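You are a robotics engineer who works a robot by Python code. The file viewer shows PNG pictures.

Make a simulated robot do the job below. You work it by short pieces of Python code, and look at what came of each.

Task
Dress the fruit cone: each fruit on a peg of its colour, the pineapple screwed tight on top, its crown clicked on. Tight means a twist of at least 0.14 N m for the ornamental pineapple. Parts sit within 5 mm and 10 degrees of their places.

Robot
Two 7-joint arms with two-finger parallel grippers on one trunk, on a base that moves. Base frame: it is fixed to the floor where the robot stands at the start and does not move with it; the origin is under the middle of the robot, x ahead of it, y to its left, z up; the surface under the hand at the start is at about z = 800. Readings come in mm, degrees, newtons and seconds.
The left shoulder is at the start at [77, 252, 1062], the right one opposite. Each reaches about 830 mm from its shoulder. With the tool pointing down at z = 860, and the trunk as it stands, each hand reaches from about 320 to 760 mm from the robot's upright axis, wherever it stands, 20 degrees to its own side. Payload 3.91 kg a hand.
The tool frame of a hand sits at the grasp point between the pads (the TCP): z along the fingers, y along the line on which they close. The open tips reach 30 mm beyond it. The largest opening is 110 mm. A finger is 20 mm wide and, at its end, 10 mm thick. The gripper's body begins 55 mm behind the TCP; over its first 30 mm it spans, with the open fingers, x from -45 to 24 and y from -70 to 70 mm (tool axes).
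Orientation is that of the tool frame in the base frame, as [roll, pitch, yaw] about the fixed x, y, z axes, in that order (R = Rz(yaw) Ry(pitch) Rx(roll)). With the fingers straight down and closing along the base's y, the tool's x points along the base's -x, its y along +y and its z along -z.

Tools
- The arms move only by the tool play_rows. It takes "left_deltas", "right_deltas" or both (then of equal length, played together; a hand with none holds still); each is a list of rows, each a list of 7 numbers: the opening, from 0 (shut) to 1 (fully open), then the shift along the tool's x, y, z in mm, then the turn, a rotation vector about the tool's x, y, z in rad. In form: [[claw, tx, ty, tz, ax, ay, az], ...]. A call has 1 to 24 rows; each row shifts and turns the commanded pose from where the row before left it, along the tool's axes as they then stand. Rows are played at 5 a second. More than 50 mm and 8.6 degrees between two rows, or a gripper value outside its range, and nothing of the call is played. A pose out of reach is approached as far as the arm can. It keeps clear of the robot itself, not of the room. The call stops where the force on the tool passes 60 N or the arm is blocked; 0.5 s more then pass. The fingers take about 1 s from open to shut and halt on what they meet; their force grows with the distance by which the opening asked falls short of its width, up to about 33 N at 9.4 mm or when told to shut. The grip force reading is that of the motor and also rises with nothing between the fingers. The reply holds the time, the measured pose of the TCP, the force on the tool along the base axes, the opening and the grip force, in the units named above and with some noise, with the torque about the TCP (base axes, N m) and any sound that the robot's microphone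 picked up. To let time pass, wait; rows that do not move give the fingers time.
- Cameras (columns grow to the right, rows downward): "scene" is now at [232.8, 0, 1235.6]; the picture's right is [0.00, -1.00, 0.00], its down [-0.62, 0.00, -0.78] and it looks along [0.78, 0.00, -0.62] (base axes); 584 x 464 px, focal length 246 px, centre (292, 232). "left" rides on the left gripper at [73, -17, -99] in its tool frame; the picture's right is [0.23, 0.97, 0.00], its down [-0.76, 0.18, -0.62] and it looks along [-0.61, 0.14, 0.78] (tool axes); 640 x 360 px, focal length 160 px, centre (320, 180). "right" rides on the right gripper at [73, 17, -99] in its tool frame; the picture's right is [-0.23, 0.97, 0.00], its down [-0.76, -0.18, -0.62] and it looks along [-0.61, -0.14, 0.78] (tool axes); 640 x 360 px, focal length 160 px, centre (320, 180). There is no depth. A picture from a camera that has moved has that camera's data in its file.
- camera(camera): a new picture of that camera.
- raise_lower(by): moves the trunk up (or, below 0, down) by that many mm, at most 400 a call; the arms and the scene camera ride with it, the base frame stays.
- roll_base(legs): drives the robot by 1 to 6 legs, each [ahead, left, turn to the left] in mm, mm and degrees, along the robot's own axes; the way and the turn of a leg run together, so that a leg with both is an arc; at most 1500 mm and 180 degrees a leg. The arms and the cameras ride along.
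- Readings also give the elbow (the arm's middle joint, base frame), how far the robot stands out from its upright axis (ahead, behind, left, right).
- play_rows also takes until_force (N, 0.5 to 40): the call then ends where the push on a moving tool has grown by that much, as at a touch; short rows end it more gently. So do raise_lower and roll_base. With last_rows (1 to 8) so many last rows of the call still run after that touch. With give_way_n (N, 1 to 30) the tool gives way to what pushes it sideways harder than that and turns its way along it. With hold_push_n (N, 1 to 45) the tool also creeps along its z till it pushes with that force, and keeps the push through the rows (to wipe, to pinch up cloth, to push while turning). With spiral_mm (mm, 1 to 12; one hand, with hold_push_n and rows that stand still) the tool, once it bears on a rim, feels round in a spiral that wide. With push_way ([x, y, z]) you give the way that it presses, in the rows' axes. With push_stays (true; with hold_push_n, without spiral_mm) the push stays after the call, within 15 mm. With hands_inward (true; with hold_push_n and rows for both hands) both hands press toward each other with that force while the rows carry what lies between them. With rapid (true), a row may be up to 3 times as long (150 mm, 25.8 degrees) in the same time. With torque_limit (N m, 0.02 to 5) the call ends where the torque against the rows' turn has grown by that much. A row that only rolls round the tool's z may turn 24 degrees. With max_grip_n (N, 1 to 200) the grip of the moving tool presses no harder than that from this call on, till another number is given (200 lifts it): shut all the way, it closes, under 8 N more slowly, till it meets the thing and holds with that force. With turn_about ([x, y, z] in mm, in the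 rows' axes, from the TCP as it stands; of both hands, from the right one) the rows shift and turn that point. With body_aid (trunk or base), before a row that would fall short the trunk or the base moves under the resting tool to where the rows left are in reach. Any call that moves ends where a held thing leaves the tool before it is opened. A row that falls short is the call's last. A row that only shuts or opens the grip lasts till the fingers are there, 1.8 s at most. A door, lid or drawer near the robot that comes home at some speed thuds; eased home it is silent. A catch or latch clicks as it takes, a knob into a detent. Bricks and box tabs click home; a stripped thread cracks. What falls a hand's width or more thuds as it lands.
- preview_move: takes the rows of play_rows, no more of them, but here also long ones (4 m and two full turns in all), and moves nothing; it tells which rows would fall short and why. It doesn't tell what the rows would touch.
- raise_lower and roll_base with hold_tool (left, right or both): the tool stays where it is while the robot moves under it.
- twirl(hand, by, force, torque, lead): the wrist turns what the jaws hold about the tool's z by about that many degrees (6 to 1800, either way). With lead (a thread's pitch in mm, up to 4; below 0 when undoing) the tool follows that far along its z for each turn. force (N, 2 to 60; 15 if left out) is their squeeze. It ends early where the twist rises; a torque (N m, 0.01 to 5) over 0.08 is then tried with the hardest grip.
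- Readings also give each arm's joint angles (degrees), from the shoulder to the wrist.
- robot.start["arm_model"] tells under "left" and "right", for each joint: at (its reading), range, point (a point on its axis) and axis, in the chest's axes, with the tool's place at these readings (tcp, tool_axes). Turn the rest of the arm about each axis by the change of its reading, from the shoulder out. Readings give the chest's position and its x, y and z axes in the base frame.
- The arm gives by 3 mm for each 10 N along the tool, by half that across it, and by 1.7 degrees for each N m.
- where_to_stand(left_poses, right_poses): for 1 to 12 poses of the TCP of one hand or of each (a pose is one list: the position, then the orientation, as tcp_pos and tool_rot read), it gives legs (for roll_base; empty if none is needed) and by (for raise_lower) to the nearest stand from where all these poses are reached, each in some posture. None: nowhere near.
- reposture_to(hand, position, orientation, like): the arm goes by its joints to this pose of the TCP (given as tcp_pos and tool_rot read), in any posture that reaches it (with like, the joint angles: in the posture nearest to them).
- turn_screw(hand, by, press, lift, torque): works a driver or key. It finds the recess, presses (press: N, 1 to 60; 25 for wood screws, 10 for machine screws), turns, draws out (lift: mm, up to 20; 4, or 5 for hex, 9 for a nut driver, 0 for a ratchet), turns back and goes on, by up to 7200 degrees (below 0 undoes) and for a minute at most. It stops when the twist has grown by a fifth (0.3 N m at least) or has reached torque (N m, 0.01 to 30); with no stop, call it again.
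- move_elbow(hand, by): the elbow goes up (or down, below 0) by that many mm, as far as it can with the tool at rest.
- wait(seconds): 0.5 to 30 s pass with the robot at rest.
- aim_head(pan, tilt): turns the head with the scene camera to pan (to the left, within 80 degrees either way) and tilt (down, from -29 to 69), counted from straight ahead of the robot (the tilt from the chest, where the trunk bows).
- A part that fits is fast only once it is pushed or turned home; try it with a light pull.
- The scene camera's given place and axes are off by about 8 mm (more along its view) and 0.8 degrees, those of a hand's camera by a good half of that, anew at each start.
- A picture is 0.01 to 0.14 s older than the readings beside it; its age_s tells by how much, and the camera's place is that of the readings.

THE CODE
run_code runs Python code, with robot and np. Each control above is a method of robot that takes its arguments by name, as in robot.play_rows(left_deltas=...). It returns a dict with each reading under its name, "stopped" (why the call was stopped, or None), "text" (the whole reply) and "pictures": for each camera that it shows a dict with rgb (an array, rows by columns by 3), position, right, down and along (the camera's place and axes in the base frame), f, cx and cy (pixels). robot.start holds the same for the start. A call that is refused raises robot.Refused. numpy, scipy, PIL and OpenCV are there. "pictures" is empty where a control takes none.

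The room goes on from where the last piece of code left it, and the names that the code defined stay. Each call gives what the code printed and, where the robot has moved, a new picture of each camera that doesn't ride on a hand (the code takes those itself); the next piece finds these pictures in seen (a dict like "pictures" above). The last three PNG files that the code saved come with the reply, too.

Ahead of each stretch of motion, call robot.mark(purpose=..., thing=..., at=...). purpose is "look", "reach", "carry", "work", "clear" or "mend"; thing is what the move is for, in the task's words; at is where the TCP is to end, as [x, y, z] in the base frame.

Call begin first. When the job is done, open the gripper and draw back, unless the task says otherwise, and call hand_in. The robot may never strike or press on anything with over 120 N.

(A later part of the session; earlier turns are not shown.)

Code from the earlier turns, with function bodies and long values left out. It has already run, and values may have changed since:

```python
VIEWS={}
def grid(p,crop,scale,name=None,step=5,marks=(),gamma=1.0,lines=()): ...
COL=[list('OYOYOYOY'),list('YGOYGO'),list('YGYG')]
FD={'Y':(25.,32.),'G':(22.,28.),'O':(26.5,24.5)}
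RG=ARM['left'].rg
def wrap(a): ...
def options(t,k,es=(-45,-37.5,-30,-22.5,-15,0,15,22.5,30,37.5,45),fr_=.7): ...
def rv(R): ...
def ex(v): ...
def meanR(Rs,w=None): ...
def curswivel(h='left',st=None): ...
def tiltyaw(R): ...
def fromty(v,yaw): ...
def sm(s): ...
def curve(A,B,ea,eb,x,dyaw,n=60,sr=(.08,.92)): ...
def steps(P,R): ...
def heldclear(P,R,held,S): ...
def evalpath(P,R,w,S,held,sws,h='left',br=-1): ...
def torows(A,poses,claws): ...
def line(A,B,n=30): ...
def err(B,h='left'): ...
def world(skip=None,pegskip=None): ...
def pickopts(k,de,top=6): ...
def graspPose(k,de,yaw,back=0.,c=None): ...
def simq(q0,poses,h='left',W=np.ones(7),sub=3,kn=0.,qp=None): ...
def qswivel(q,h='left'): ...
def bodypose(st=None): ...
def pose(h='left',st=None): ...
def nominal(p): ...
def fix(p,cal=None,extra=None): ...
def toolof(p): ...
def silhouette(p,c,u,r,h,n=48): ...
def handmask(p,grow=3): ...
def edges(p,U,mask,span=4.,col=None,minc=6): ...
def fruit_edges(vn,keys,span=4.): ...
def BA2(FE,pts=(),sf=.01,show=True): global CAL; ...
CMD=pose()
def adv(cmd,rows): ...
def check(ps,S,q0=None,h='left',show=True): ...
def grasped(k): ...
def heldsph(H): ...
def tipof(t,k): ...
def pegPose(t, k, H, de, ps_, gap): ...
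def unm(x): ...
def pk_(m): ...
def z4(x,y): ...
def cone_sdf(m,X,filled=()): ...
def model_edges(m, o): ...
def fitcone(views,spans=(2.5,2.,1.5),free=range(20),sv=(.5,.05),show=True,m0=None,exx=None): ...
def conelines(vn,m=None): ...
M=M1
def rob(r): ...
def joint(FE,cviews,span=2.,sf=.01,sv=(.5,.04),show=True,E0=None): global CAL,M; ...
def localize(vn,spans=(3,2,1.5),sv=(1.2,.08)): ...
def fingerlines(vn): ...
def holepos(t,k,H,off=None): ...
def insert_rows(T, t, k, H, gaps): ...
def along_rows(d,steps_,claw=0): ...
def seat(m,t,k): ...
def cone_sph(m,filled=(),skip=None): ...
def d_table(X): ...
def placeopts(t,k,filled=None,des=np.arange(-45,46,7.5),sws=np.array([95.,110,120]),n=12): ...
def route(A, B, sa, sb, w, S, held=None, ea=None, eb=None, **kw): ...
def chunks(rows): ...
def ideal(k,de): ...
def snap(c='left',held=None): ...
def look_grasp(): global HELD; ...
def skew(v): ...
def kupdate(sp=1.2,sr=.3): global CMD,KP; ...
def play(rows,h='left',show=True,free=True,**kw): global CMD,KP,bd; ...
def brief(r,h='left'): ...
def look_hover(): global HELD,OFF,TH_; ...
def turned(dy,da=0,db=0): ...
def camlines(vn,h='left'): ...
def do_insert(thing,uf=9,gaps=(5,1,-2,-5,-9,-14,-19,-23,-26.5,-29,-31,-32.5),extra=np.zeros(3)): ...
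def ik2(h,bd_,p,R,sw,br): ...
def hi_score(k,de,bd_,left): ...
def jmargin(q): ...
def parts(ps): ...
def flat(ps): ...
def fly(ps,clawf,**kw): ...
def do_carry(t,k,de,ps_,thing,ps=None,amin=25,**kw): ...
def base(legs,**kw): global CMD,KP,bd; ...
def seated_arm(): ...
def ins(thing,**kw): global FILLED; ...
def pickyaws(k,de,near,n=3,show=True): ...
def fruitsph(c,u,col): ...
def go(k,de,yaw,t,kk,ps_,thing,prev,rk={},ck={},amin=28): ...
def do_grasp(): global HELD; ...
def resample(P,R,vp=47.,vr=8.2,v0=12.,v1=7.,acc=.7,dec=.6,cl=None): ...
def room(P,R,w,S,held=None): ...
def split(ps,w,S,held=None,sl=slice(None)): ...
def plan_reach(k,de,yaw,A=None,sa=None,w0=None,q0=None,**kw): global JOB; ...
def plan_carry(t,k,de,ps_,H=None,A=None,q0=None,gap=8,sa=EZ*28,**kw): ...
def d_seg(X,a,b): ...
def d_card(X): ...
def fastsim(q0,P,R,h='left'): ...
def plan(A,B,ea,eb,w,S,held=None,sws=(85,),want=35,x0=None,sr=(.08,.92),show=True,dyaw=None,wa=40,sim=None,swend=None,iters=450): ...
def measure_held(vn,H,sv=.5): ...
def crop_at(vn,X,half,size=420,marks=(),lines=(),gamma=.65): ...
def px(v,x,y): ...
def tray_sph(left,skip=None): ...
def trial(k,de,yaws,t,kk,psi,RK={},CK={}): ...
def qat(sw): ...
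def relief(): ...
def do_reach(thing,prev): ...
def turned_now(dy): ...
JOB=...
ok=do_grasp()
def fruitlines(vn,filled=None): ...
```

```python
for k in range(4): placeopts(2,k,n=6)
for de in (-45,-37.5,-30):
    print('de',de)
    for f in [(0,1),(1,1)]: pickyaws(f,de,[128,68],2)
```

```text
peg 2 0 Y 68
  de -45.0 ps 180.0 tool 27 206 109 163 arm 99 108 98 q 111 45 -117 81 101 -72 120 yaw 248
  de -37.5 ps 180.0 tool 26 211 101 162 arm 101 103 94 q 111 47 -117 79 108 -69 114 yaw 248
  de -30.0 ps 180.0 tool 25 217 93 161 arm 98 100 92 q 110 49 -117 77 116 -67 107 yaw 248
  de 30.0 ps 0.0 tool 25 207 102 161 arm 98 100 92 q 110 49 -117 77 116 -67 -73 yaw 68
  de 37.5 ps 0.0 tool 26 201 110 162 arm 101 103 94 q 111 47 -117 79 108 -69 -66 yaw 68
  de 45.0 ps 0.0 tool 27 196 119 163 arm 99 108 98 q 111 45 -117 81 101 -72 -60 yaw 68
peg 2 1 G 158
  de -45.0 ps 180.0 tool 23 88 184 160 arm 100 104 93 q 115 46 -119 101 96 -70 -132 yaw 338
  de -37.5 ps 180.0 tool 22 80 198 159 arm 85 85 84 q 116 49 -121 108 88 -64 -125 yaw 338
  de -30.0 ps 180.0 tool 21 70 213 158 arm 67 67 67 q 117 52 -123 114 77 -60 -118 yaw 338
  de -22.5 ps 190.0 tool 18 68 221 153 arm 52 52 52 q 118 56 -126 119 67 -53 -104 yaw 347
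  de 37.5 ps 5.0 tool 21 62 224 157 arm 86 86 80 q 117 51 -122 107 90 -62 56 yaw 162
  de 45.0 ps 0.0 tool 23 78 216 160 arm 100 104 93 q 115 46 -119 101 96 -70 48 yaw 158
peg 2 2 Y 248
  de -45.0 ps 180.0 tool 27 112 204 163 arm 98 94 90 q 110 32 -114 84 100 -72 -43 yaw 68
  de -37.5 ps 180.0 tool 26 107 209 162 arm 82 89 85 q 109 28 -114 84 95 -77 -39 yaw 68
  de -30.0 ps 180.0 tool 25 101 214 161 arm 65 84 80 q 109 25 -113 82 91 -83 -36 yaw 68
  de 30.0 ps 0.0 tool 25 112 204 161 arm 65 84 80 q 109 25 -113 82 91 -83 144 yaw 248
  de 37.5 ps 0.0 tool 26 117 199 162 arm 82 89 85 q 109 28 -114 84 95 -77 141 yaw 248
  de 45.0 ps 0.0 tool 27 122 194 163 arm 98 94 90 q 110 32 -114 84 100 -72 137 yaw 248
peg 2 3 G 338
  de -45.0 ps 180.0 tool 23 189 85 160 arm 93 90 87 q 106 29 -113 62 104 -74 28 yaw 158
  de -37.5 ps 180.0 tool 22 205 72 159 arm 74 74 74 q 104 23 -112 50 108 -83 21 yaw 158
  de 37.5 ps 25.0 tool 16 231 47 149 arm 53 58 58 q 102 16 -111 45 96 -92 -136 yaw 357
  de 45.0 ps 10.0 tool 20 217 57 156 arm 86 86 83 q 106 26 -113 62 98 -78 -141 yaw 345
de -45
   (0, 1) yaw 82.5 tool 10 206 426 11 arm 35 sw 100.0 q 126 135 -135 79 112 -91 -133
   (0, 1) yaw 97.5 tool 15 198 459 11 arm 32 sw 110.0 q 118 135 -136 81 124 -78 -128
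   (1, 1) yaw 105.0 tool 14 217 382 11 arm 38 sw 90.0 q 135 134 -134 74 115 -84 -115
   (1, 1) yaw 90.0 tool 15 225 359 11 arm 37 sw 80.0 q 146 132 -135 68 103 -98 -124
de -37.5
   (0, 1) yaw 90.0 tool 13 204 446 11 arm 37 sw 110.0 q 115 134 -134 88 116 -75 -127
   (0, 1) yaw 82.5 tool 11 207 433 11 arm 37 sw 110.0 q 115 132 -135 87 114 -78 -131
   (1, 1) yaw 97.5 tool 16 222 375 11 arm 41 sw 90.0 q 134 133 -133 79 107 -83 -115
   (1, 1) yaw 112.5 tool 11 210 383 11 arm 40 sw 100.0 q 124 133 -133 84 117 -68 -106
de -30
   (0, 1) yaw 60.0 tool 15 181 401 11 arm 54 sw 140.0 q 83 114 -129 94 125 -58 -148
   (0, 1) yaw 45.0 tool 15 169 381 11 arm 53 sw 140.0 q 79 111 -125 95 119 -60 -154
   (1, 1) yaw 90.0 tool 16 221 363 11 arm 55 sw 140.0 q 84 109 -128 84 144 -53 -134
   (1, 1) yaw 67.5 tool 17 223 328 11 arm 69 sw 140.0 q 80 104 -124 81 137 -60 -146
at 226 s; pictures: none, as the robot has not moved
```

```python
JOBs=dict(JOB);RK=dict(A=(CMD[0]+relief(),CMD[1]));print(relief())
try:
    print('A (0,1) 37.5 -> 2,0');trial((0,1),37.5,[135,172],2,0,0,dict(RK,sws=(95,135)));JOB=dict(JOBs)
    print('B (0,1) -30 -> 2,2');trial((0,1),-30,[60,80],2,2,180,RK);JOB=dict(JOBs)
    print('C (1,1) -30 -> 2,2');trial((1,1),-30,[70,90],2,2,180,RK);JOB=dict(JOBs)
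    print('D (0,1) 37.5 -> 2,2');trial((0,1),37.5,[175],2,2,0,dict(RK,sws=(95,135)));JOB=dict(JOBs)
finally: JOB=dict(JOBs)
```

```text
[-0.  0.  0.]
A (0,1) 37.5 -> 2,0
YAW 135 grasp room [ 10.  70. 405.  11.]
   len 484 turn 54 cost 552 | tool 16 27 41 67 61 51 47 49 45 37 35 41 39 18 13 
     arm min 48 jm [ 82  41  31  17  77  25 157] err 0.0 sw 92 97 103 117 129 138 q 66 101 -115 118 62 -74 4
      rows 18 every row is in reach
   len 591 turn 79 cost 679 | tool 27 35 34 45 41 36 50 71 99 125 100 70 51 32 12 
     arm min 69 jm [ 78  36  33  16  73  22 104] err 0.0 sw 132 112 99 91 84 83 q 90 51 -79 78 90 -88 -67
      rows 17 seated arm 75 tool [ 26. 201. 125. 162.] q 88 49 -80 79 89 -85 -64
YAW 172 grasp room [ -5. 143. 357.  11.]
   len 503 turn 67 cost 580 | tool 16 26 37 60 62 50 38 36 39 39 58 52 30 28 16 
     arm min 76 jm [ 82  40  30  22  71  24 155] err 0.0 sw 92 96 101 113 129 137 q 71 101 -117 104 91 -71 10
      rows 18 every row is in reach
   len 582 turn 110 cost 734 | tool 20 39 37 43 57 47 53 73 97 116 86 66 50 31 12 
     arm min 80 jm [ 76  38  32  25  71  23 104] err 0.0 sw 126 109 99 92 86 86 q 93 51 -83 78 92 -87 -67
      rows 18 seated arm 81 tool [ 26. 201. 125. 162.] q 90 49 -84 79 90 -84 -64
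B (0,1) -30 -> 2,2
YAW 60 grasp room [ 15. 181. 409.  11.]
   len 536 turn 69 cost 607 | tool 16 27 42 69 69 57 48 35 53 89 83 48 31 23 15 
     arm min 76 jm [79 25 15 21 44 43 26] err 0.0 sw 93 101 111 119 128 133 q 90 117 -131 94 120 -61 -145
      rows 18 every row is in reach
   len 715 turn 47 cost 754 | tool 27 41 54 90 57 35 40 50 55 58 43 36 35 25 12 
     arm min 83 jm [75 24 19 18 45 11 27] err 0.0 sw 129 116 102 89 82 82 84 q 94 25 -86 82 75 -102 -37
      rows 20 seated arm 77 tool [ 25. 112. 214. 161.] q 92 28 -87 82 73 -100 -39
YAW 80 grasp room [ 11. 200. 439.  11.]
   len 548 turn 50 cost 587 | tool 16 27 46 75 64 52 41 38 61 99 77 44 29 25 15 
     arm min 76 jm [73 18 13 21 41 46 38] err 0.0 sw 93 94 104 114 119 124 128 q 97 125 -133 94 121 -60 -133
      rows 19 every row is in reach
   len 718 turn 50 cost 761 | tool 27 34 51 81 79 45 34 42 53 60 56 37 37 24 12 
     arm min 84 jm [75 19 17 18 42 11 40] err 0.0 sw 125 116 103 90 82 83 85 q 94 25 -87 82 75 -102 -37
      rows 20 seated arm 78 tool [ 25. 112. 214. 161.] q 92 28 -88 82 73 -99 -39
C (1,1) -30 -> 2,2
YAW 70 grasp room [ 16. 225. 339.  11.]
   len 510 turn 60 cost 566 | tool 16 27 42 72 82 74 70 61 72 93 76 44 29 29 15 
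     arm min 76 jm [79 32 16 24 31 42 30] err 0.0 sw 92 100 109 116 128 134 q 90 106 -130 81 133 -62 -142
      rows 18 every row is in reach
   len 674 turn 45 cost 701 | tool 26 40 57 77 75 35 38 40 44 48 35 36 34 26 12 
     arm min 87 jm [71 33 21 18 34 14 32] err 0.0 sw 131 118 106 94 87 88 90 q 97 25 -91 82 79 -99 -36
      rows 19 seated arm 90 tool [ 25. 112. 214. 161.] q 95 28 -93 82 77 -96 -38
YAW 90 grasp room [ 16. 221. 366.  11.]
   len 514 turn 41 cost 541 | tool 16 27 42 71 69 59 54 48 56 82 81 47 29 28 15 
     arm min 76 jm [71 26 13 21 32 48 45] err 0.0 sw 92 100 112 117 124 128 q 99 114 -134 84 132 -58 -127
      rows 18 every row is in reach
   len 675 turn 49 cost 708 | tool 27 36 54 73 70 34 40 42 44 51 35 35 35 26 12 
     arm min 84 jm [71 28 17 17 33 14 47] err 0.0 sw 126 118 107 94 87 88 90 q 97 25 -91 82 79 -99 -36
      rows 19 seated arm 90 tool [ 25. 112. 214. 161.] q 95 28 -93 82 77 -96 -38
D (0,1) 37.5 -> 2,2
YAW 175 grasp room [ -4. 146. 355.  11.]
   len 504 turn 69 cost 582 | tool 16 27 39 64 60 46 36 38 37 43 65 46 31 30 16 
     arm min 76 jm [ 82  39  30  23  69  26 156] err 0.0 sw 92 96 102 114 129 137 q 71 101 -116 103 93 -71 11
      rows 18 every row is in reach
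   len 694 turn 84 cost 781 | tool 20 41 54 58 35 45 49 58 64 71 37 39 33 25 12 
     arm min 94 jm [72 36 32 20 59 19 29] err 0.0 sw 131 114 100 91 86 86 88 q 96 28 -89 83 82 -95 142
      rows 20 seated arm 87 tool [ 26. 130. 199. 162.] q 94 31 -90 84 80 -92 140
at 226 s; pictures: scene
```

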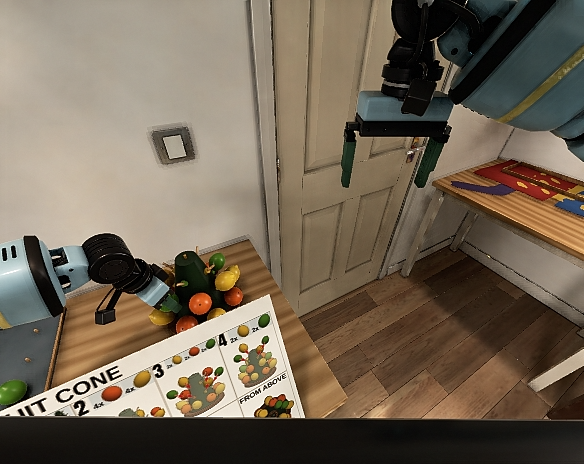

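```python
plan_reach((1,1),-30,75,**RK);ok=do_reach('lemon','lime');print(ok)
```

```text
len 512 turn 55 cost 560 | tool 16 27 42 72 79 70 67 58 69 95 77 45 29 29 15 | arm 84 87 86 77 74 76 87 105 127 151 180 200 199 196 193 | self 116 reach 116 jm 16 q6 63 ztop 983
  things 2 8 21 37 73 103 137 132 111 101 | card 99 98 92 88 83 78 69 64 61 87 | wall 209
 sim arm 76 85 81 86 125 180 206 199 191 end 183 self 119 jm [77 31 15 24 31 43 33] err 0.0 sw 92 100 110 116 127 133 q 93 108 -132 82 133 -61 -138
  rows 18 every row is in reach
t 230.4 p [528.3 190.8 849.6] e -1.0 2.0 -0.9 | 0.18 0.02 -0.07 F [0.5, -0.5, -0.2] open 66.5 sw 134 q 92 108 -131 82 134 -61 -139 |  
 foreseen [-1.79  1.46 16.92]
 held 66 med 0.17 c [-1.94  1.85 16.92] moved [-0.15  0.39 -0.  ]
True
at 230 s; pictures: scene, l.png
```

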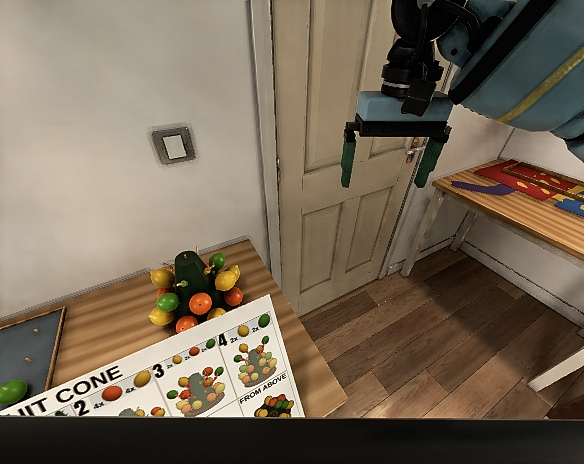

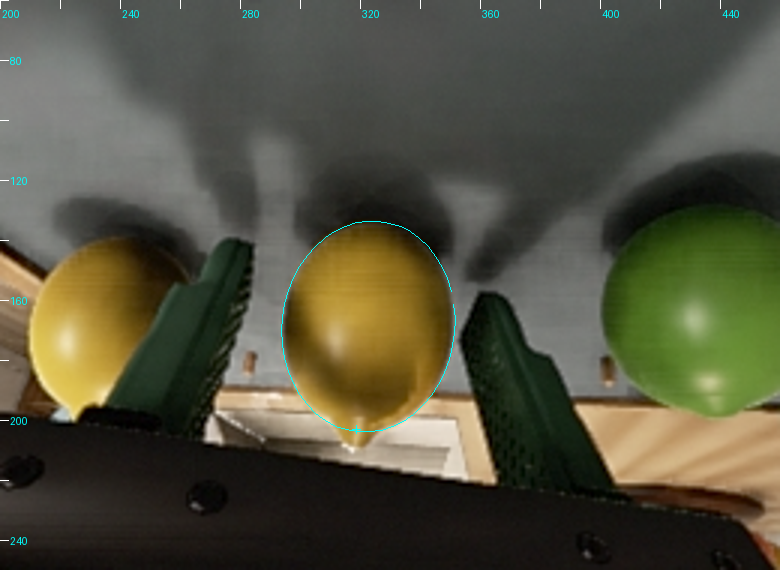

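```python
ok=do_grasp();print(ok)
if ok: print(do_carry(2,2,-30,180,'lemon'))
```

```text
t 232.2 p [530.1 190.8 849.6] e 0.0 1.2 -0.4 | 0.18 -0.12 -0.03 F [1.6, 0.0, 0.2] open 47.4 sw 134 q 92 108 -131 82 134 -61 -139 |  
 foreseen [-2.54  0.32 17.07]
 held 46 med 0.17 c [-2.48  0.09 17.23] moved [ 0.06 -0.26  0.16]
True
len 673 turn 45 cost 701 | tool 27 39 57 74 72 35 38 40 42 49 35 35 35 26 12 | arm 195 198 186 146 107 79 77 88 108 124 121 120 118 115 111 | self 62 reach 118 jm 9 q6 72 ztop 1051
  things 95 72 63 39 39 35 39 40 36 30 | card 40 41 47 55 64 74 84 93 99 99 | wall 226 | held 99 83 70 48 36 42 34 26 15 6
 sim arm 197 205 148 98 82 96 98 102 103 97 end 97 self 67 jm [71 32 20 17 32 14 35] err 0.0 sw 131 119 107 94 87 88 89 q 97 25 -91 82 78 -99 -36
  rows 19 seated arm 89 tool [ 23. 113. 213. 162.] q 95 28 -92 82 76 -97 -38
t 236.3 p [ 786.5 -369.5 1025.3] e -0.3 1.7 -1.0 | -0.16 -0.08 0.09 F [0.0, -0.8, -0.7] open 47.4 sw 90 q 97 25 -91 82 78 -99 -36 |  
 held 39 med 0.08 c [-2.22  0.16 17.43] moved [0.26 0.07 0.21]
 localize L69 121 med 0.28 shift [ 0.1  -0.21 -0.84  0.    0.01 -0.01]
 gap 5.6 side [-0.6 -0.1 -0.4] angle 0.1
True
at 236 s; pictures: scene, r.png
```

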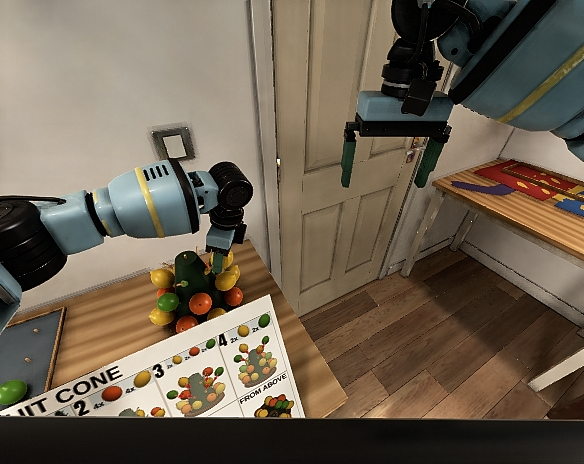

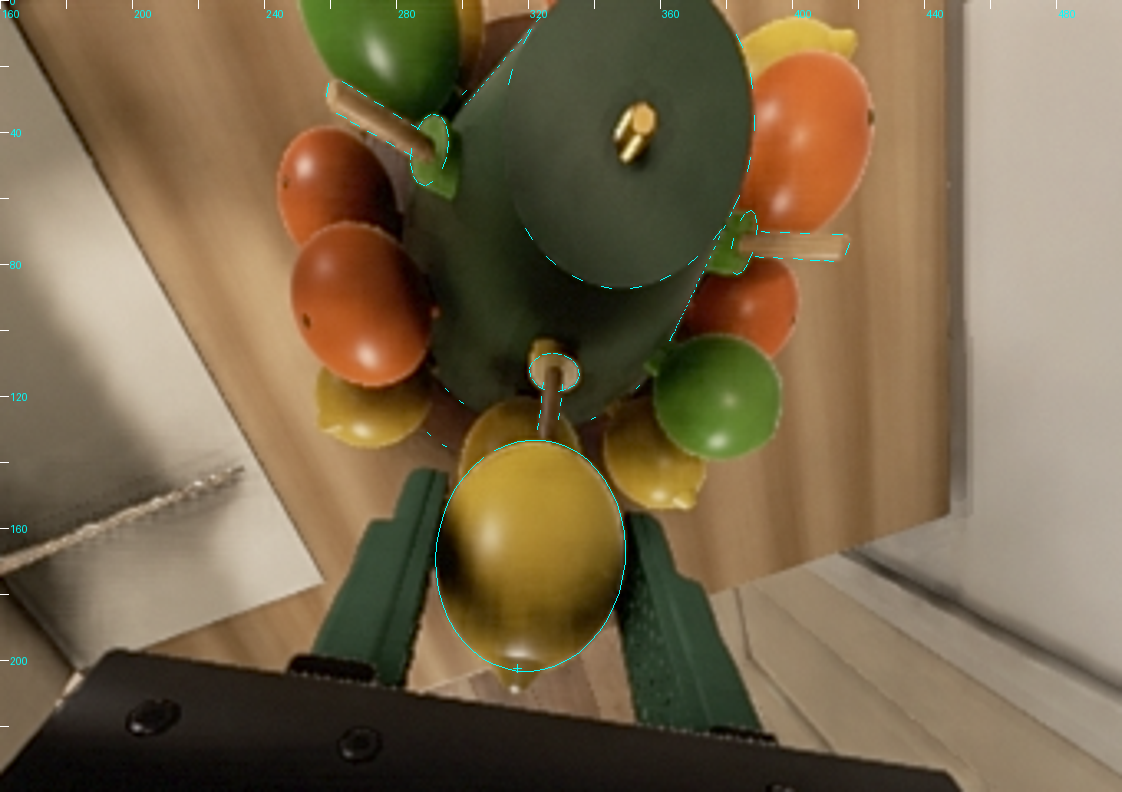

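```python
print(ins('lemon'));vn=snap('left');print(vn)
```

```text
t 238.9 p [ 795.5 -347.1 1001. ] e -1.7 -2.3 2.0 | -0.28 -0.12 -0.09 F [-1.3, -5.0, 6.7] open 47.4 sw 90 q 95 28 -92 83 76 -96 -38 |  
 hole at -28.6 [-0.4 -0.3 -0.5] push 8.4
True
L70
at 239 s; pictures: scene
```

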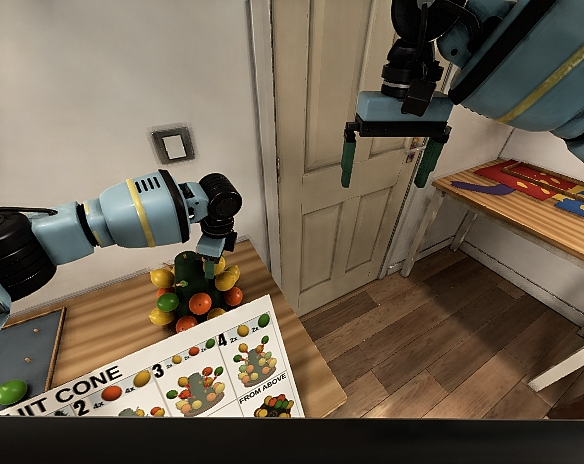

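```python
JOBs=dict(JOB);RK=dict(A=(CMD[0]+relief(),CMD[1]));print(relief())
for de in (-45,-37.5):
    for f in [(3,0),(2,1)]: pickyaws(f,de,[68,158],2)
try:
    print('A (3,0) -37.5 -> 2,3');trial((3,0),-37.5,[110,140],2,3,180,RK);JOB=dict(JOBs)
    print('B (3,0) -45 -> 2,3');trial((3,0),-43,[110,140],2,3,180,RK);JOB=dict(JOBs)
finally: JOB=dict(JOBs)
```

```text
[-0.62 -1.58  1.69]
   (3, 0) yaw 105.0 tool 23 220 213 7 arm 65 sw 110.0 q -10 74 -9 60 142 -66 -114
   (3, 0) yaw 90.0 tool 30 226 190 7 arm 64 sw 80.0 q 10 62 0 47 111 -90 -118
   (2, 1) yaw 90.0 tool 39 269 274 7 arm 63 sw 120.0 q -19 74 -6 47 143 -84 -137
   (2, 1) yaw 127.5 tool 29 233 309 7 arm 57 sw 170.0 q 25 95 -96 73 -145 -55 -151
   (3, 0) yaw 90.0 tool 36 226 192 7 arm 105 sw 100.0 q 3 72 -13 58 123 -76 -115
   (3, 0) yaw 97.5 tool 32 223 206 7 arm 105 sw 100.0 q -7 72 -3 62 124 -70 -109
   (2, 1) yaw 75.0 tool 38 273 246 7 arm 83 sw 120.0 q -18 78 -8 52 133 -82 -142
   (2, 1) yaw 82.5 tool 39 266 263 7 arm 57 sw 130.0 q -29 81 -6 55 145 -75 -140
A (3,0) -37.5 -> 2,3
YAW 110 grasp room [ 31. 218. 214.   7.]
   len 609 turn 66 cost 673 | tool 11 19 22 36 38 49 76 78 99 103 110 66 34 30 17 
     arm min 94 jm [70 45  7 23  0 14 54] err 5.3 sw 89 87 87 99 113 131 135 q 57 90 -98 73 164 -47 -117
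      rows 20 left hand would fall short: row 20 (row 20: joint 3, 5 at its end (1 is at the shoulder); short by 10.0 mm and 0.0 degrees; another posture of the arm reaches the last pose; with body_aid the robot looks for a place from which the rows are in reach)
   len 557 turn 65 cost 633 | tool 27 47 66 83 100 119 114 88 67 51 35 34 35 26 12 
     arm min 78 jm [74 36 50 25  1 17 55] err 0.0 sw 134 118 96 79 76 77 q 94 17 -77 34 79 -98 14
      rows 16 seated arm 70 tool [ 22. 205.  96. 159.] q 90 24 -76 49 79 -97 22
YAW 140 grasp room [  3. 201. 227.   7.]
   len 601 turn 87 cost 703 | tool 11 19 22 35 38 53 83 90 81 76 87 63 33 30 17 
     arm min 85 jm [57 35  0 17 17 14 88] err 0.0 sw 89 87 87 99 114 120 124 q 113 102 -147 88 147 -23 -84
      rows 20 every row is in reach
   len 557 turn 48 cost 606 | tool 26 46 64 80 96 114 105 78 59 47 35 35 35 27 12 
     arm min 100 jm [63 37  8 25 22 20 93] err 0.0 sw 122 115 99 91 91 92 q 98 17 -93 34 93 -93 14
      rows 16 seated arm 93 tool [ 22. 205.  96. 159.] q 96 25 -93 49 93 -91 22
B (3,0) -45 -> 2,3
YAW 110 grasp room [ 26. 218. 215.   7.]
   len 615 turn 70 cost 686 | tool 11 19 22 35 38 49 76 79 104 108 108 64 33 30 17 
     arm min 94 jm [69 45 11 24  0 14 53] err 21.5 sw 89 86 87 100 115 130 133 q 97 93 -136 75 163 -48 -117
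      rows 20 left hand would fall short: row 19, 20 (row 19: joint 1, 3 at its end (1 is at the shoulder); short by 17.0 mm and 0.0 degrees; another posture of the arm reaches the last pose; with body_aid the robot looks for a place from which the rows are in reach)
   len 558 turn 65 cost 620 | tool 27 47 64 80 95 114 107 78 57 45 35 38 35 27 12 
     arm min 115 jm [58 43 11 42  0 33 54] err 12.2 sw 132 114 103 102 107 109 q 106 22 -111 48 107 -81 20
      rows 16 seated arm 119 tool [ 23. 194. 105. 160.] q 106 27 -113 59 106 -77 26
YAW 140 grasp room [ -4. 202. 227.   7.]
   len 607 turn 90 cost 715 | tool 11 19 22 35 38 55 86 87 76 73 85 59 32 31 17 
     arm min 86 jm [52 32  0 16  5 14 74] err 8.2 sw 89 87 87 100 115 115 125 q 112 104 -146 88 159 -24 -96
      rows 20 every row is in reach
   len 557 turn 48 cost 594 | tool 15 36 64 82 99 118 100 75 57 47 35 36 35 27 12 
     arm min 88 jm [58 41  3 38  5 22 76] err 0.0 sw 122 117 96 83 81 82 q 94 24 -81 48 82 -92 21
      rows 17 seated arm 77 tool [ 23. 194. 105. 160.] q 91 29 -82 59 82 -90 27
at 239 s; pictures: scene
```

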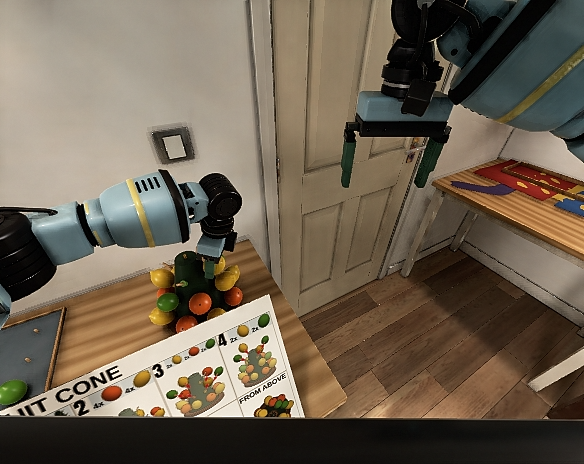

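```python
try:
    print('A (3,0) -37.5 -> 2,3');trial((3,0),-37.5,[60,75],2,3,180,RK);JOB=dict(JOBs)
    print('B (3,0) -30 -> 2,3');trial((3,0),-30,[75,90],2,3,180,RK);JOB=dict(JOBs)
    print('C (3,0) 40 -> 2,3');trial((3,0),40,[80],2,3,20,RK);JOB=dict(JOBs)
finally: JOB=dict(JOBs)
```

```text
A (3,0) -37.5 -> 2,3
YAW 60 grasp room [ 43. 244. 141.   7.]
   len 609 turn 53 cost 654 | tool 11 19 22 35 39 51 76 83 103 131 104 59 33 31 17 
     arm min 80 jm [70 48 54 29 26 14 23] err 0.0 sw 89 87 86 94 106 120 124 q 62 70 -92 40 138 -86 -147
      rows 20 every row is in reach
   len 552 turn 106 cost 717 | tool 27 47 64 79 94 112 117 90 68 51 35 33 35 26 12 
     arm min 95 jm [69 37 52 26 27 21 27] err 0.0 sw 115 102 93 90 92 94 q 99 17 -94 34 95 -93 14
      rows 18 seated arm 95 tool [ 22. 205.  96. 159.] q 97 24 -95 49 94 -90 22
YAW 75 grasp room [ 38. 236. 169.   7.]
   len 611 turn 53 cost 655 | tool 11 19 22 35 39 50 74 79 100 124 108 61 33 30 17 
     arm min 94 jm [70 48 49 31 15 14 34] err 0.0 sw 89 87 86 96 109 126 129 q 62 76 -98 48 149 -76 -137
      rows 20 every row is in reach
   len 554 turn 93 cost 687 | tool 27 47 64 79 94 113 115 88 66 51 35 34 35 26 12 
     arm min 101 jm [69 37 49 26 17 21 36] err 0.0 sw 124 107 95 90 93 94 q 99 17 -95 34 95 -93 14
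      rows 17 seated arm 95 tool [ 22. 205.  96. 159.] q 97 24 -95 49 95 -90 22
B (3,0) -30 -> 2,3
YAW 75 grasp room [ 38. 236. 178.   7.]
   len 601 turn 46 cost 636 | tool 11 19 22 36 38 48 70 74 91 117 113 66 34 30 17 
     arm min 94 jm [70 48 47 30 24 14 42] err 0.0 sw 89 87 87 95 107 122 127 q 67 81 -99 60 140 -67 -130
      rows 20 every row is in reach
   len 553 turn 93 cost 685 | tool 27 46 62 75 89 106 115 91 67 50 35 33 36 26 12 
     arm min 84 jm [69 28 48 13 26  8 44] err 14.4 sw 121 105 94 90 93 37 q 91 5 -37 16 38 -107 2
      rows 17 seated arm 65 tool [ 21. 222.  84. 158.] q 88 14 -63 30 66 -106 11
YAW 90 grasp room [ 39. 227. 197.   7.]
   len 602 turn 50 cost 642 | tool 11 19 22 36 38 48 74 76 99 118 113 68 38 31 17 
     arm min 94 jm [70 48 41 27 17 14 52] err 0.0 sw 89 87 87 96 109 125 130 q 70 85 -106 66 146 -57 -120
      rows 20 every row is in reach
   len 555 turn 80 cost 659 | tool 27 47 63 77 91 109 113 91 67 51 35 33 36 26 12 
     arm min 89 jm [69 31 42 14 21 15 54] err 14.7 sw 127 111 97 91 94 100 q 99 8 -100 16 101 -99 5
      rows 16 seated arm 91 tool [ 21. 222.  84. 158.] q 97 15 -100 30 101 -96 12
C (3,0) 40 -> 2,3
YAW 80 grasp room [ 38. 123. 224.   7.]
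   len 543 turn 32 cost 586 | tool 11 19 22 30 35 36 54 70 79 91 102 105 71 42 17 
     arm min 38 jm [ 69  48  36  32  79   9 129] err 0.0 sw 90 88 88 93 101 113 118 q 77 77 -111 101 43 -79 -36
      rows 19 every row is in reach
   len 537 turn 92 cost 673 | tool 27 46 62 75 88 103 86 78 64 40 38 38 28 25 12 
     arm min 46 jm [69 35 37 30 81 18 24] err 0.0 sw 114 103 97 95 94 93 q 98 15 -94 37 83 -96 -145
      rows 17 seated arm 92 tool [ 17. 226.  74. 152.] q 96 21 -95 51 82 -95 -137
at 239 s; pictures: scene
```

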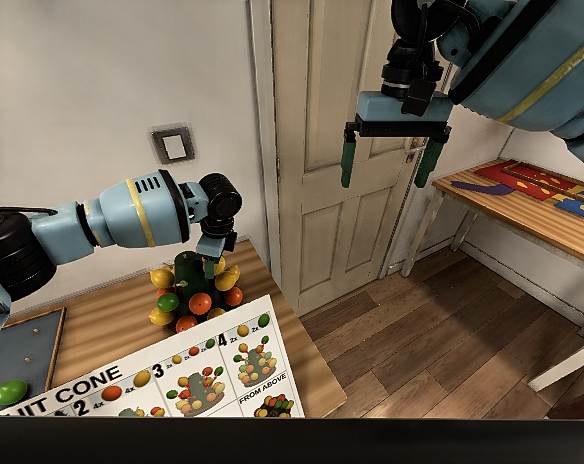

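```python
plan_reach((3,0),-40,66,**RK)
G=JOB['G'];ps=plan_carry(2,3,-40,180,ideal((3,0),-40),G,JOB['Q'][-1])
jm=np.minimum(JOB['Q']-RG[:,0],RG[:,1]-JOB['Q']).min()
if jm>10: ok=do_reach('lime','lemon');print(ok)
```

```text
len 614 turn 55 cost 661 | tool 11 19 23 36 39 52 77 85 103 129 108 61 33 30 17 | arm 102 109 114 117 120 122 126 126 123 126 136 131 117 89 63 | self 64 reach 7 jm 13 q6 79 ztop 1076
  things 3 8 17 22 34 39 50 73 84 96 | card 99 99 99 99 99 99 99 99 99 99 | wall 209
 sim arm 94 107 110 108 123 131 152 134 75 79 end 79 self 70 jm [70 48 53 25 19 14 24] err 0.0 sw 89 87 86 95 108 123 126 q 60 70 -93 37 144 -87 -145
  rows 20 every row is in reach
len 553 turn 101 cost 705 | tool 27 47 64 79 94 112 122 95 71 52 35 34 34 26 12 | arm 90 107 119 124 126 125 125 123 120 118 116 115 110 108 105 | self 57 reach 18 jm 19 q6 67 ztop 1046
  things 103 78 60 40 36 35 34 36 33 26 | card 99 99 99 99 99 99 99 99 99 99 | wall 65 | held 97 74 56 48 38 43 32 24 16 6
 sim arm 94 130 136 129 118 105 110 108 103 end 103 self 57 jm [69 41 52 34 21 24 29] err 0.0 sw 121 106 95 90 92 94 q 99 20 -95 41 94 -90 18
  rows 17 seated arm 97 tool [ 22. 200. 100. 160.] q 97 27 -95 54 94 -87 24
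t 244.2 p [713.7 127.5 843.4] e -0.3 -1.3 -0.7 | 0.12 0.19 -0.17 F [0.2, -0.1, 0.0] open 61.3 sw 125 q 59 69 -91 37 143 -87 -145 |  
 foreseen [ 0.64 -0.03 15.62]
 held 49 med 0.12 c [ 0.23 -0.36 15.53] moved [-0.41 -0.32 -0.09]
True
at 244 s; pictures: scene, l.png
```

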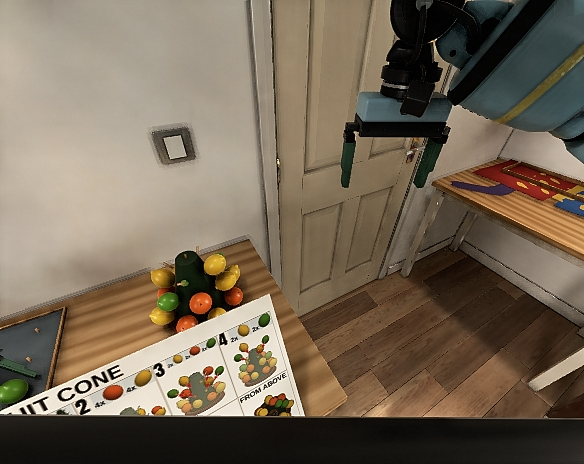

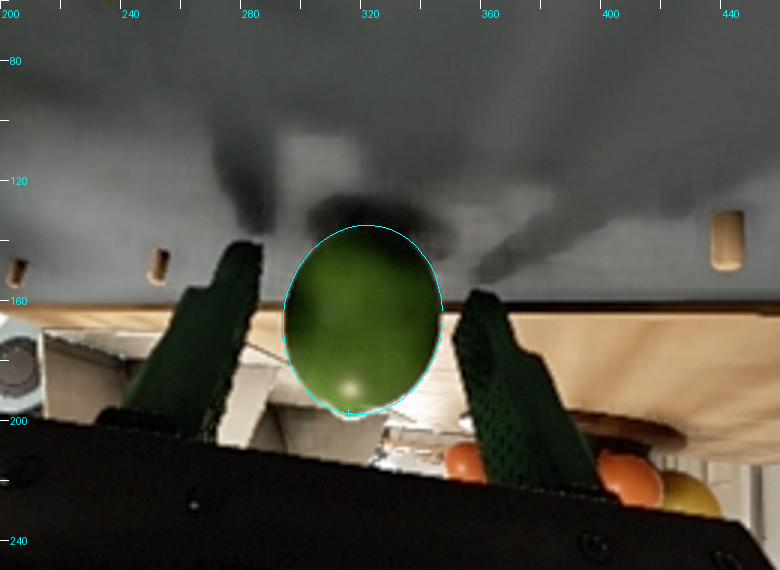

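```python
ok=do_grasp();print(ok)
if ok: print(do_carry(2,3,-40,180,'lime'))
```

```text
t 245.2 p [714.5 127.9 844.6] e 0.5 -0.4 0.8 | 0.09 0.06 -0.14 F [0.1, 0.1, 0.1] open 41.5 sw 125 q 59 69 -91 37 142 -87 -145 |  {'left_mean force': [-0.03, 0.35, 0.25]}
 foreseen [ 0.21 -1.03 16.81]
 held 31 med 0.2 c [ 0.04 -0.07 16.89] moved [-0.17 -0.42  0.09]
True
len 552 turn 101 cost 705 | tool 27 46 62 76 91 108 115 89 67 51 35 33 35 26 12 | arm 89 107 119 124 125 124 123 122 121 119 117 116 110 108 105 | self 56 reach 17 jm 19 q6 67 ztop 1048
  things 100 77 61 40 37 34 34 36 33 26 | card 99 99 99 99 99 99 99 99 99 99 | wall 66 | held 94 72 55 48 38 43 32 25 16 6
 sim arm 94 129 135 128 117 104 110 107 102 end 102 self 57 jm [70 40 53 33 22 23 29] err 0.0 sw 121 106 95 89 91 92 q 98 20 -93 40 93 -91 18
  rows 17 seated arm 95 tool [ 22. 200. 100. 159.] q 96 27 -94 53 92 -88 24
t 249.1 p [ 904.7 -316.3 1023.2] e -0.1 1.3 0.2 | -0.06 -0.27 -0.15 F [-0.4, -0.3, 0.6] open 41.5 sw 90 q 98 21 -91 42 91 -91 18 |  
 held 44 med 0.16 c [ 0.05 -0.08 16.97] moved [ 0.01 -0.13  0.08]
 localize L73 91 med 0.23 shift [-0.08  0.02 -0.84 -0.01  0.02  0.01]
 gap 6.9 side [ 0.4  0.8 -0.1] angle 0.3
True
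at 249 s; pictures: scene, r.png
```

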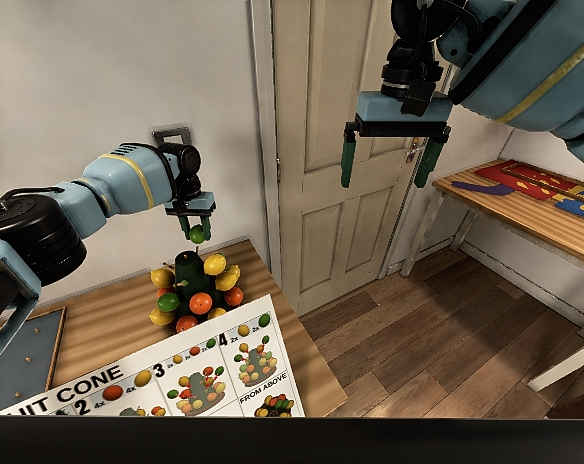

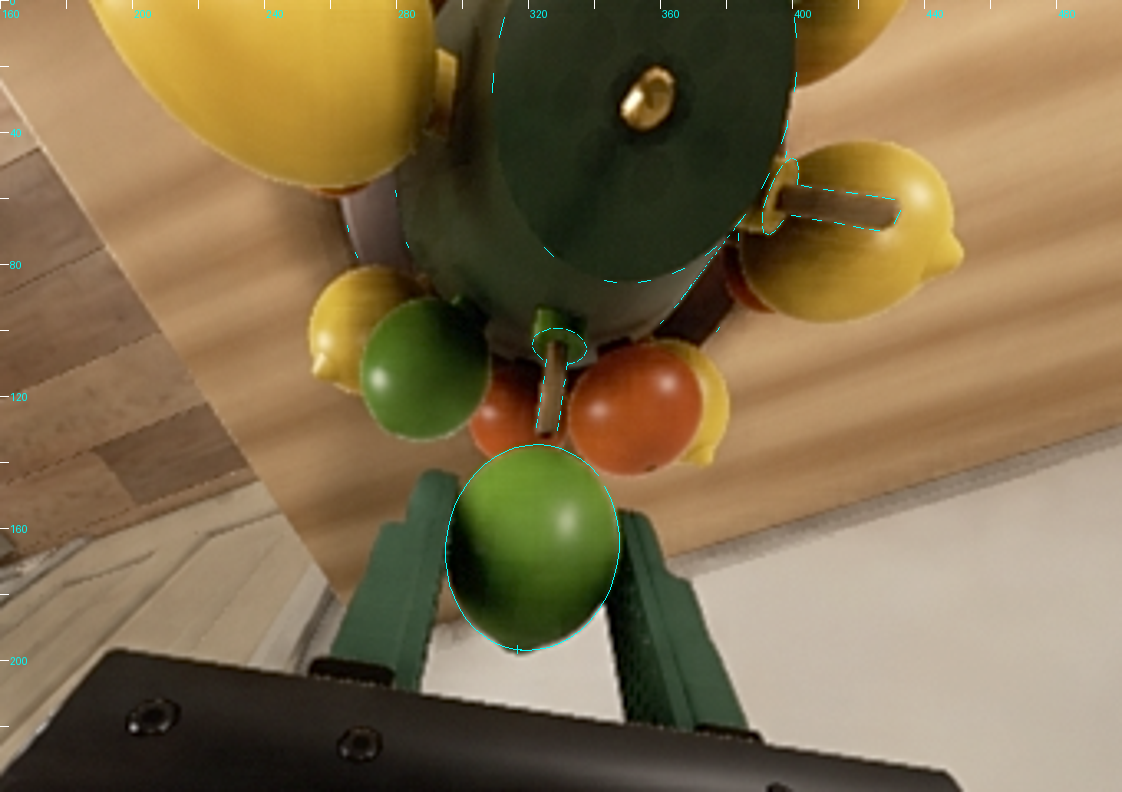

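```python
print(ins('lime'));vn=snap('left');print(vn)
```

```text
t 252.2 p [ 881.3 -307.9  998.1] e 0.0 0.0 0.0 | 0.0 0.03 -0.06 F [-0.6, -0.6, 0.2] open 41.5 sw 92 q 96 27 -93 54 92 -88 24 | stopped in row 12 (left hand): the force on the tool changed by as much as  
 hole at -28.4 [ 0.1 -0.1 -0.1] push -0.1
True
L74
at 252 s; pictures: scene
```

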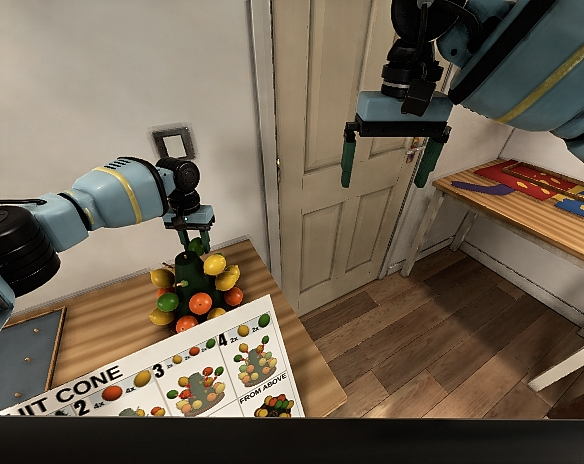

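```python
JOBs=dict(JOB);RK=dict(A=(CMD[0]+relief(),CMD[1]),sws=(95,130));print(relief())
try:
    print('A (0,1) 30 -> 2,0');trial((0,1),30,[130,150],2,0,0,RK);JOB=dict(JOBs)
    print('B (0,1) 22 -> 2,0');trial((0,1),22,[130],2,0,0,RK);JOB=dict(JOBs)
    print('C (2,1) 40 -> 2,1');trial((2,1),40,[160],2,1,0,RK);JOB=dict(JOBs)
finally: JOB=dict(JOBs)
```

```text
[ 0. -0.  0.]
A (0,1) 30 -> 2,0
YAW 130 grasp room [ 44.  75. 424.  11.]
   len 705 turn 40 cost 740 | tool 16 27 34 36 37 51 76 102 80 59 36 37 43 40 15 
     arm min 58 jm [ 68  35  23  15  64  16 141] err 0.0 sw 92 90 89 93 99 110 126 135 q 76 107 -124 122 56 -69 -3
      rows 22 every row is in reach
   len 579 turn 75 cost 655 | tool 27 46 55 45 41 43 58 79 98 112 85 64 50 31 12 
     arm min 56 jm [73 32 25 15 62 29 99] err 0.0 sw 129 112 101 94 90 89 q 95 53 -87 75 101 -82 -72
      rows 17 seated arm 87 tool [ 25. 207. 117. 161.] q 93 51 -88 77 100 -79 -69
YAW 150 grasp room [ 46. 104. 397.  11.]
   len 702 turn 27 cost 719 | tool 16 26 34 34 40 67 92 103 100 64 44 39 65 40 15 
     arm min 74 jm [ 66  36  24  21  64  14 142] err 0.0 sw 92 90 89 92 99 110 124 133 q 79 107 -123 115 71 -69 4
      rows 22 every row is in reach
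   len 579 turn 91 cost 688 | tool 27 46 61 63 48 45 57 74 99 114 86 66 51 31 12 
     arm min 69 jm [72 33 26 19 61 30 99] err 0.0 sw 126 111 101 95 90 90 q 95 53 -88 75 102 -82 -72
      rows 17 seated arm 88 tool [ 25. 207. 117. 161.] q 93 51 -89 77 101 -78 -69
B (0,1) 22 -> 2,0
YAW 130 grasp room [ 45.  96. 430.  12.]
   len 709 turn 39 cost 743 | tool 16 27 38 35 48 74 99 116 90 63 39 39 51 39 15 
     arm min 74 jm [ 67  28  22  14  61  16 145] err 0.0 sw 92 89 88 92 100 111 127 135 q 78 113 -125 122 56 -61 -8
      rows 22 every row is in reach
   len 580 turn 75 cost 656 | tool 27 46 60 61 43 43 59 79 99 114 86 66 51 31 12 
     arm min 77 jm [74 27 25 15 54 32 93] err 0.0 sw 129 113 102 95 90 89 q 93 54 -87 71 109 -81 -78
      rows 17 seated arm 84 tool [ 25. 213. 107. 160.] q 91 52 -87 73 108 -77 -75
C (2,1) 40 -> 2,1
YAW 160 grasp room [ 40. 211. 191.   7.]
   len 622 turn 35 cost 647 | tool 15 23 27 35 36 45 64 85 105 128 109 84 69 39 17 
     arm min 98 jm [ 67  46  37  43  67  16 148] err 0.0 sw 91 90 92 98 108 120 127 q 75 79 -109 71 94 -85 -9
      rows 20 every row is in reach
   len 498 turn 45 cost 532 | tool 27 46 60 62 73 81 66 61 58 57 58 58 51 32 12 
     arm min 91 jm [ 72  59  38  25  71  21 117] err 0.0 sw 115 104 95 90 90 q 96 56 -91 112 82 -84 54
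      rows 15 seated arm 91 tool [ 22.  74. 222. 160.] q 94 52 -92 105 80 -81 51
at 252 s; pictures: scene
```

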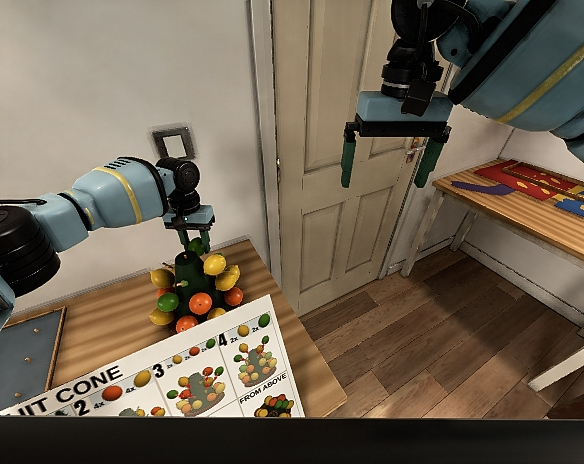

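```python
plan_reach((2,1),38,158,**RK)
jm=np.minimum(JOB['Q']-RG[:,0],RG[:,1]-JOB['Q']).min()
if jm>10: ok=do_reach('lime','lime');print(ok)
```

```text
len 622 turn 33 cost 642 | tool 15 23 27 35 37 47 70 91 113 130 111 87 69 40 17 | arm 109 114 113 114 117 118 115 109 106 105 109 112 114 116 114 | self 58 reach 28 jm 7 q6 90 ztop 1068
  things 3 9 20 27 37 42 51 77 96 111 | card 99 99 99 99 99 99 99 99 99 99 | wall 80
 sim arm 98 111 114 112 107 112 122 129 129 125 end 124 self 65 jm [ 67  46  37  43  66  14 148] err 0.0 sw 91 90 92 98 107 119 126 q 75 81 -110 74 92 -83 -9
  rows 20 every row is in reach
t 257.8 p [620.8 190.6 844.1] e 0.2 0.3 -0.3 | 0.01 -0.04 -0.11 F [0.2, 0.4, 0.2] open 61.2 sw 126 q 73 80 -108 73 92 -84 -10 |  
 foreseen [ 0.17 -0.17 16.78]
 held 71 med 0.05 c [ 0.45  0.23 16.67] moved [ 0.28  0.41 -0.11]
True
at 258 s; pictures: scene, l.png
```

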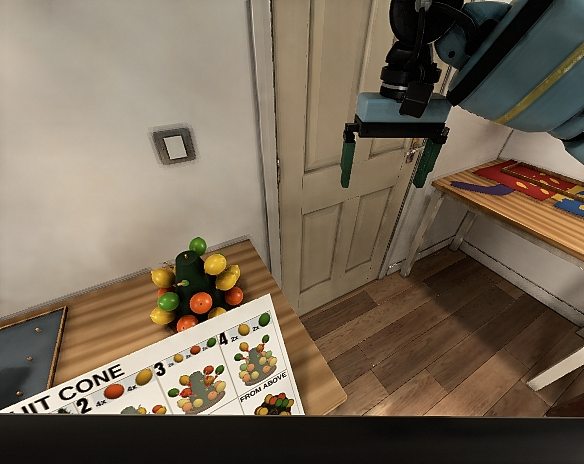

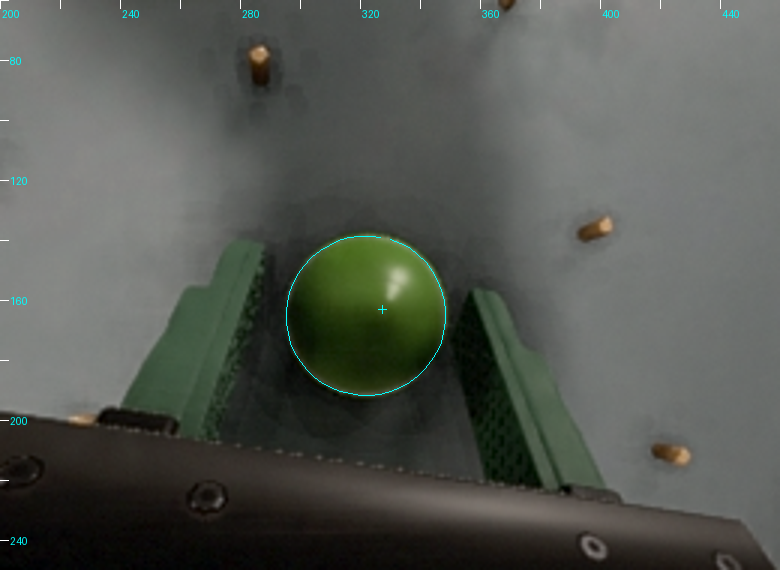

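```python
ok=do_grasp();print(ok)
if ok: print(do_carry(2,1,38,0,'lime'))
```

```text
t 259.1 p [621.6 189.8 843.9] e 0.8 -0.7 -0.3 | -0.05 -0.09 -0.19 F [-0.9, 0.1, -1.4] open 43.1 sw 126 q 73 80 -108 73 92 -84 -10 |  {'left_mean force': [-0.12, 0.06, -0.08]}
 foreseen [ 1.25  0.6  17.1 ]
 held 43 med 0.06 c [ 0.71  0.1  16.59] moved [-0.53 -0.25 -0.51]
True
len 498 turn 45 cost 531 | tool 27 47 61 63 73 81 66 61 58 56 56 59 52 32 12 | arm 118 121 118 107 96 87 83 83 87 95 104 115 125 123 119 | self 107 reach 105 jm 8 q6 79 ztop 1035
  things 106 137 114 105 79 68 54 41 32 25 | card 78 63 59 56 56 59 62 63 61 61 | wall 226 | held 94 106 120 111 78 59 50 30 16 6
 sim arm 128 132 105 90 94 106 106 99 end 99 self 111 jm [ 74  58  40  25  73  22 116] err 0.0 sw 115 104 95 90 89 q 94 56 -89 113 79 -83 55
  rows 15 seated arm 90 tool [ 21.  70. 224. 159.] q 92 53 -90 107 78 -80 52
t 262.6 p [ 738.3 -252.  1023.5] e 0.4 -0.5 0.8 | -0.03 0.03 0.04 F [-0.7, -0.2, -1.3] open 43.1 sw 88 q 95 57 -87 114 80 -85 55 |  
 held 34 med 0.08 c [ 0.76 -0.13 16.58] moved [ 0.05 -0.23 -0.02]
 localize L77 29 med 0.15 shift [ 0.44  0.11  0.25  0.   -0.01 -0.  ]
 gap 8.3 side [ 0.8 -0.6  1. ] angle 0.0
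True
at 263 s; pictures: scene, r.png
```

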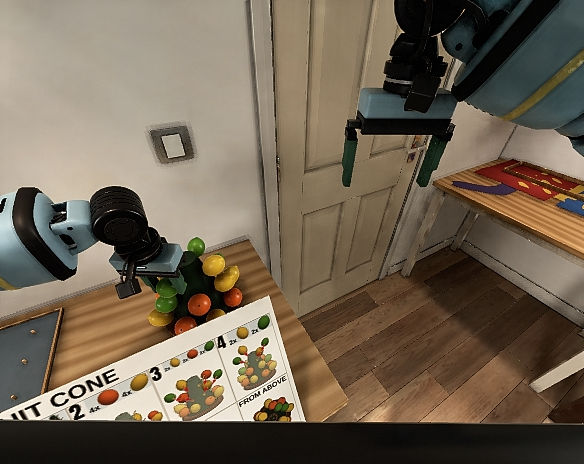

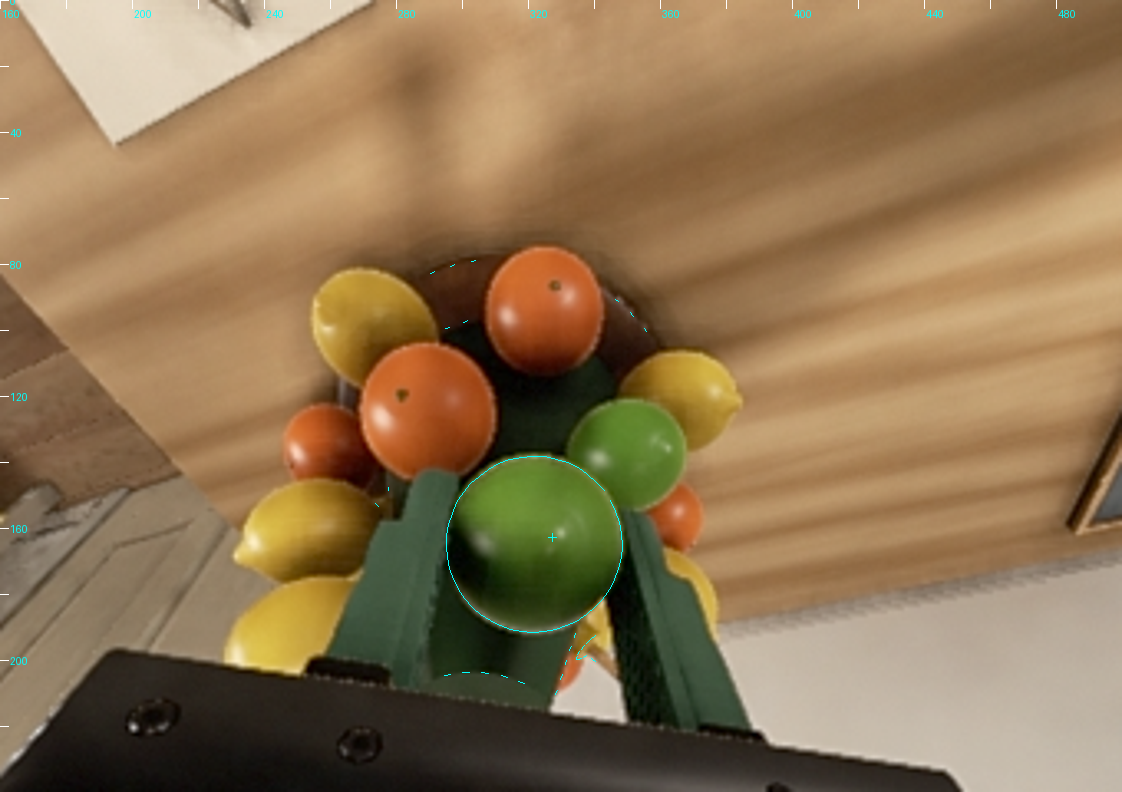

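```python
print(ins('lime'))
```

```text
t 265.4 p [ 761.3 -259.8  997. ] e 0.0 0.0 0.0 | 0.07 0.12 0.04 F [-2.3, 0.3, 0.4] open 43.1 sw 89 q 93 54 -88 108 78 -82 52 | stopped in row 12 (left hand): the force on the tool changed by as much as  
 hole at -27.5 [ 0.1  1.  -0.2] push 1.9
True
at 265 s; pictures: scene
```

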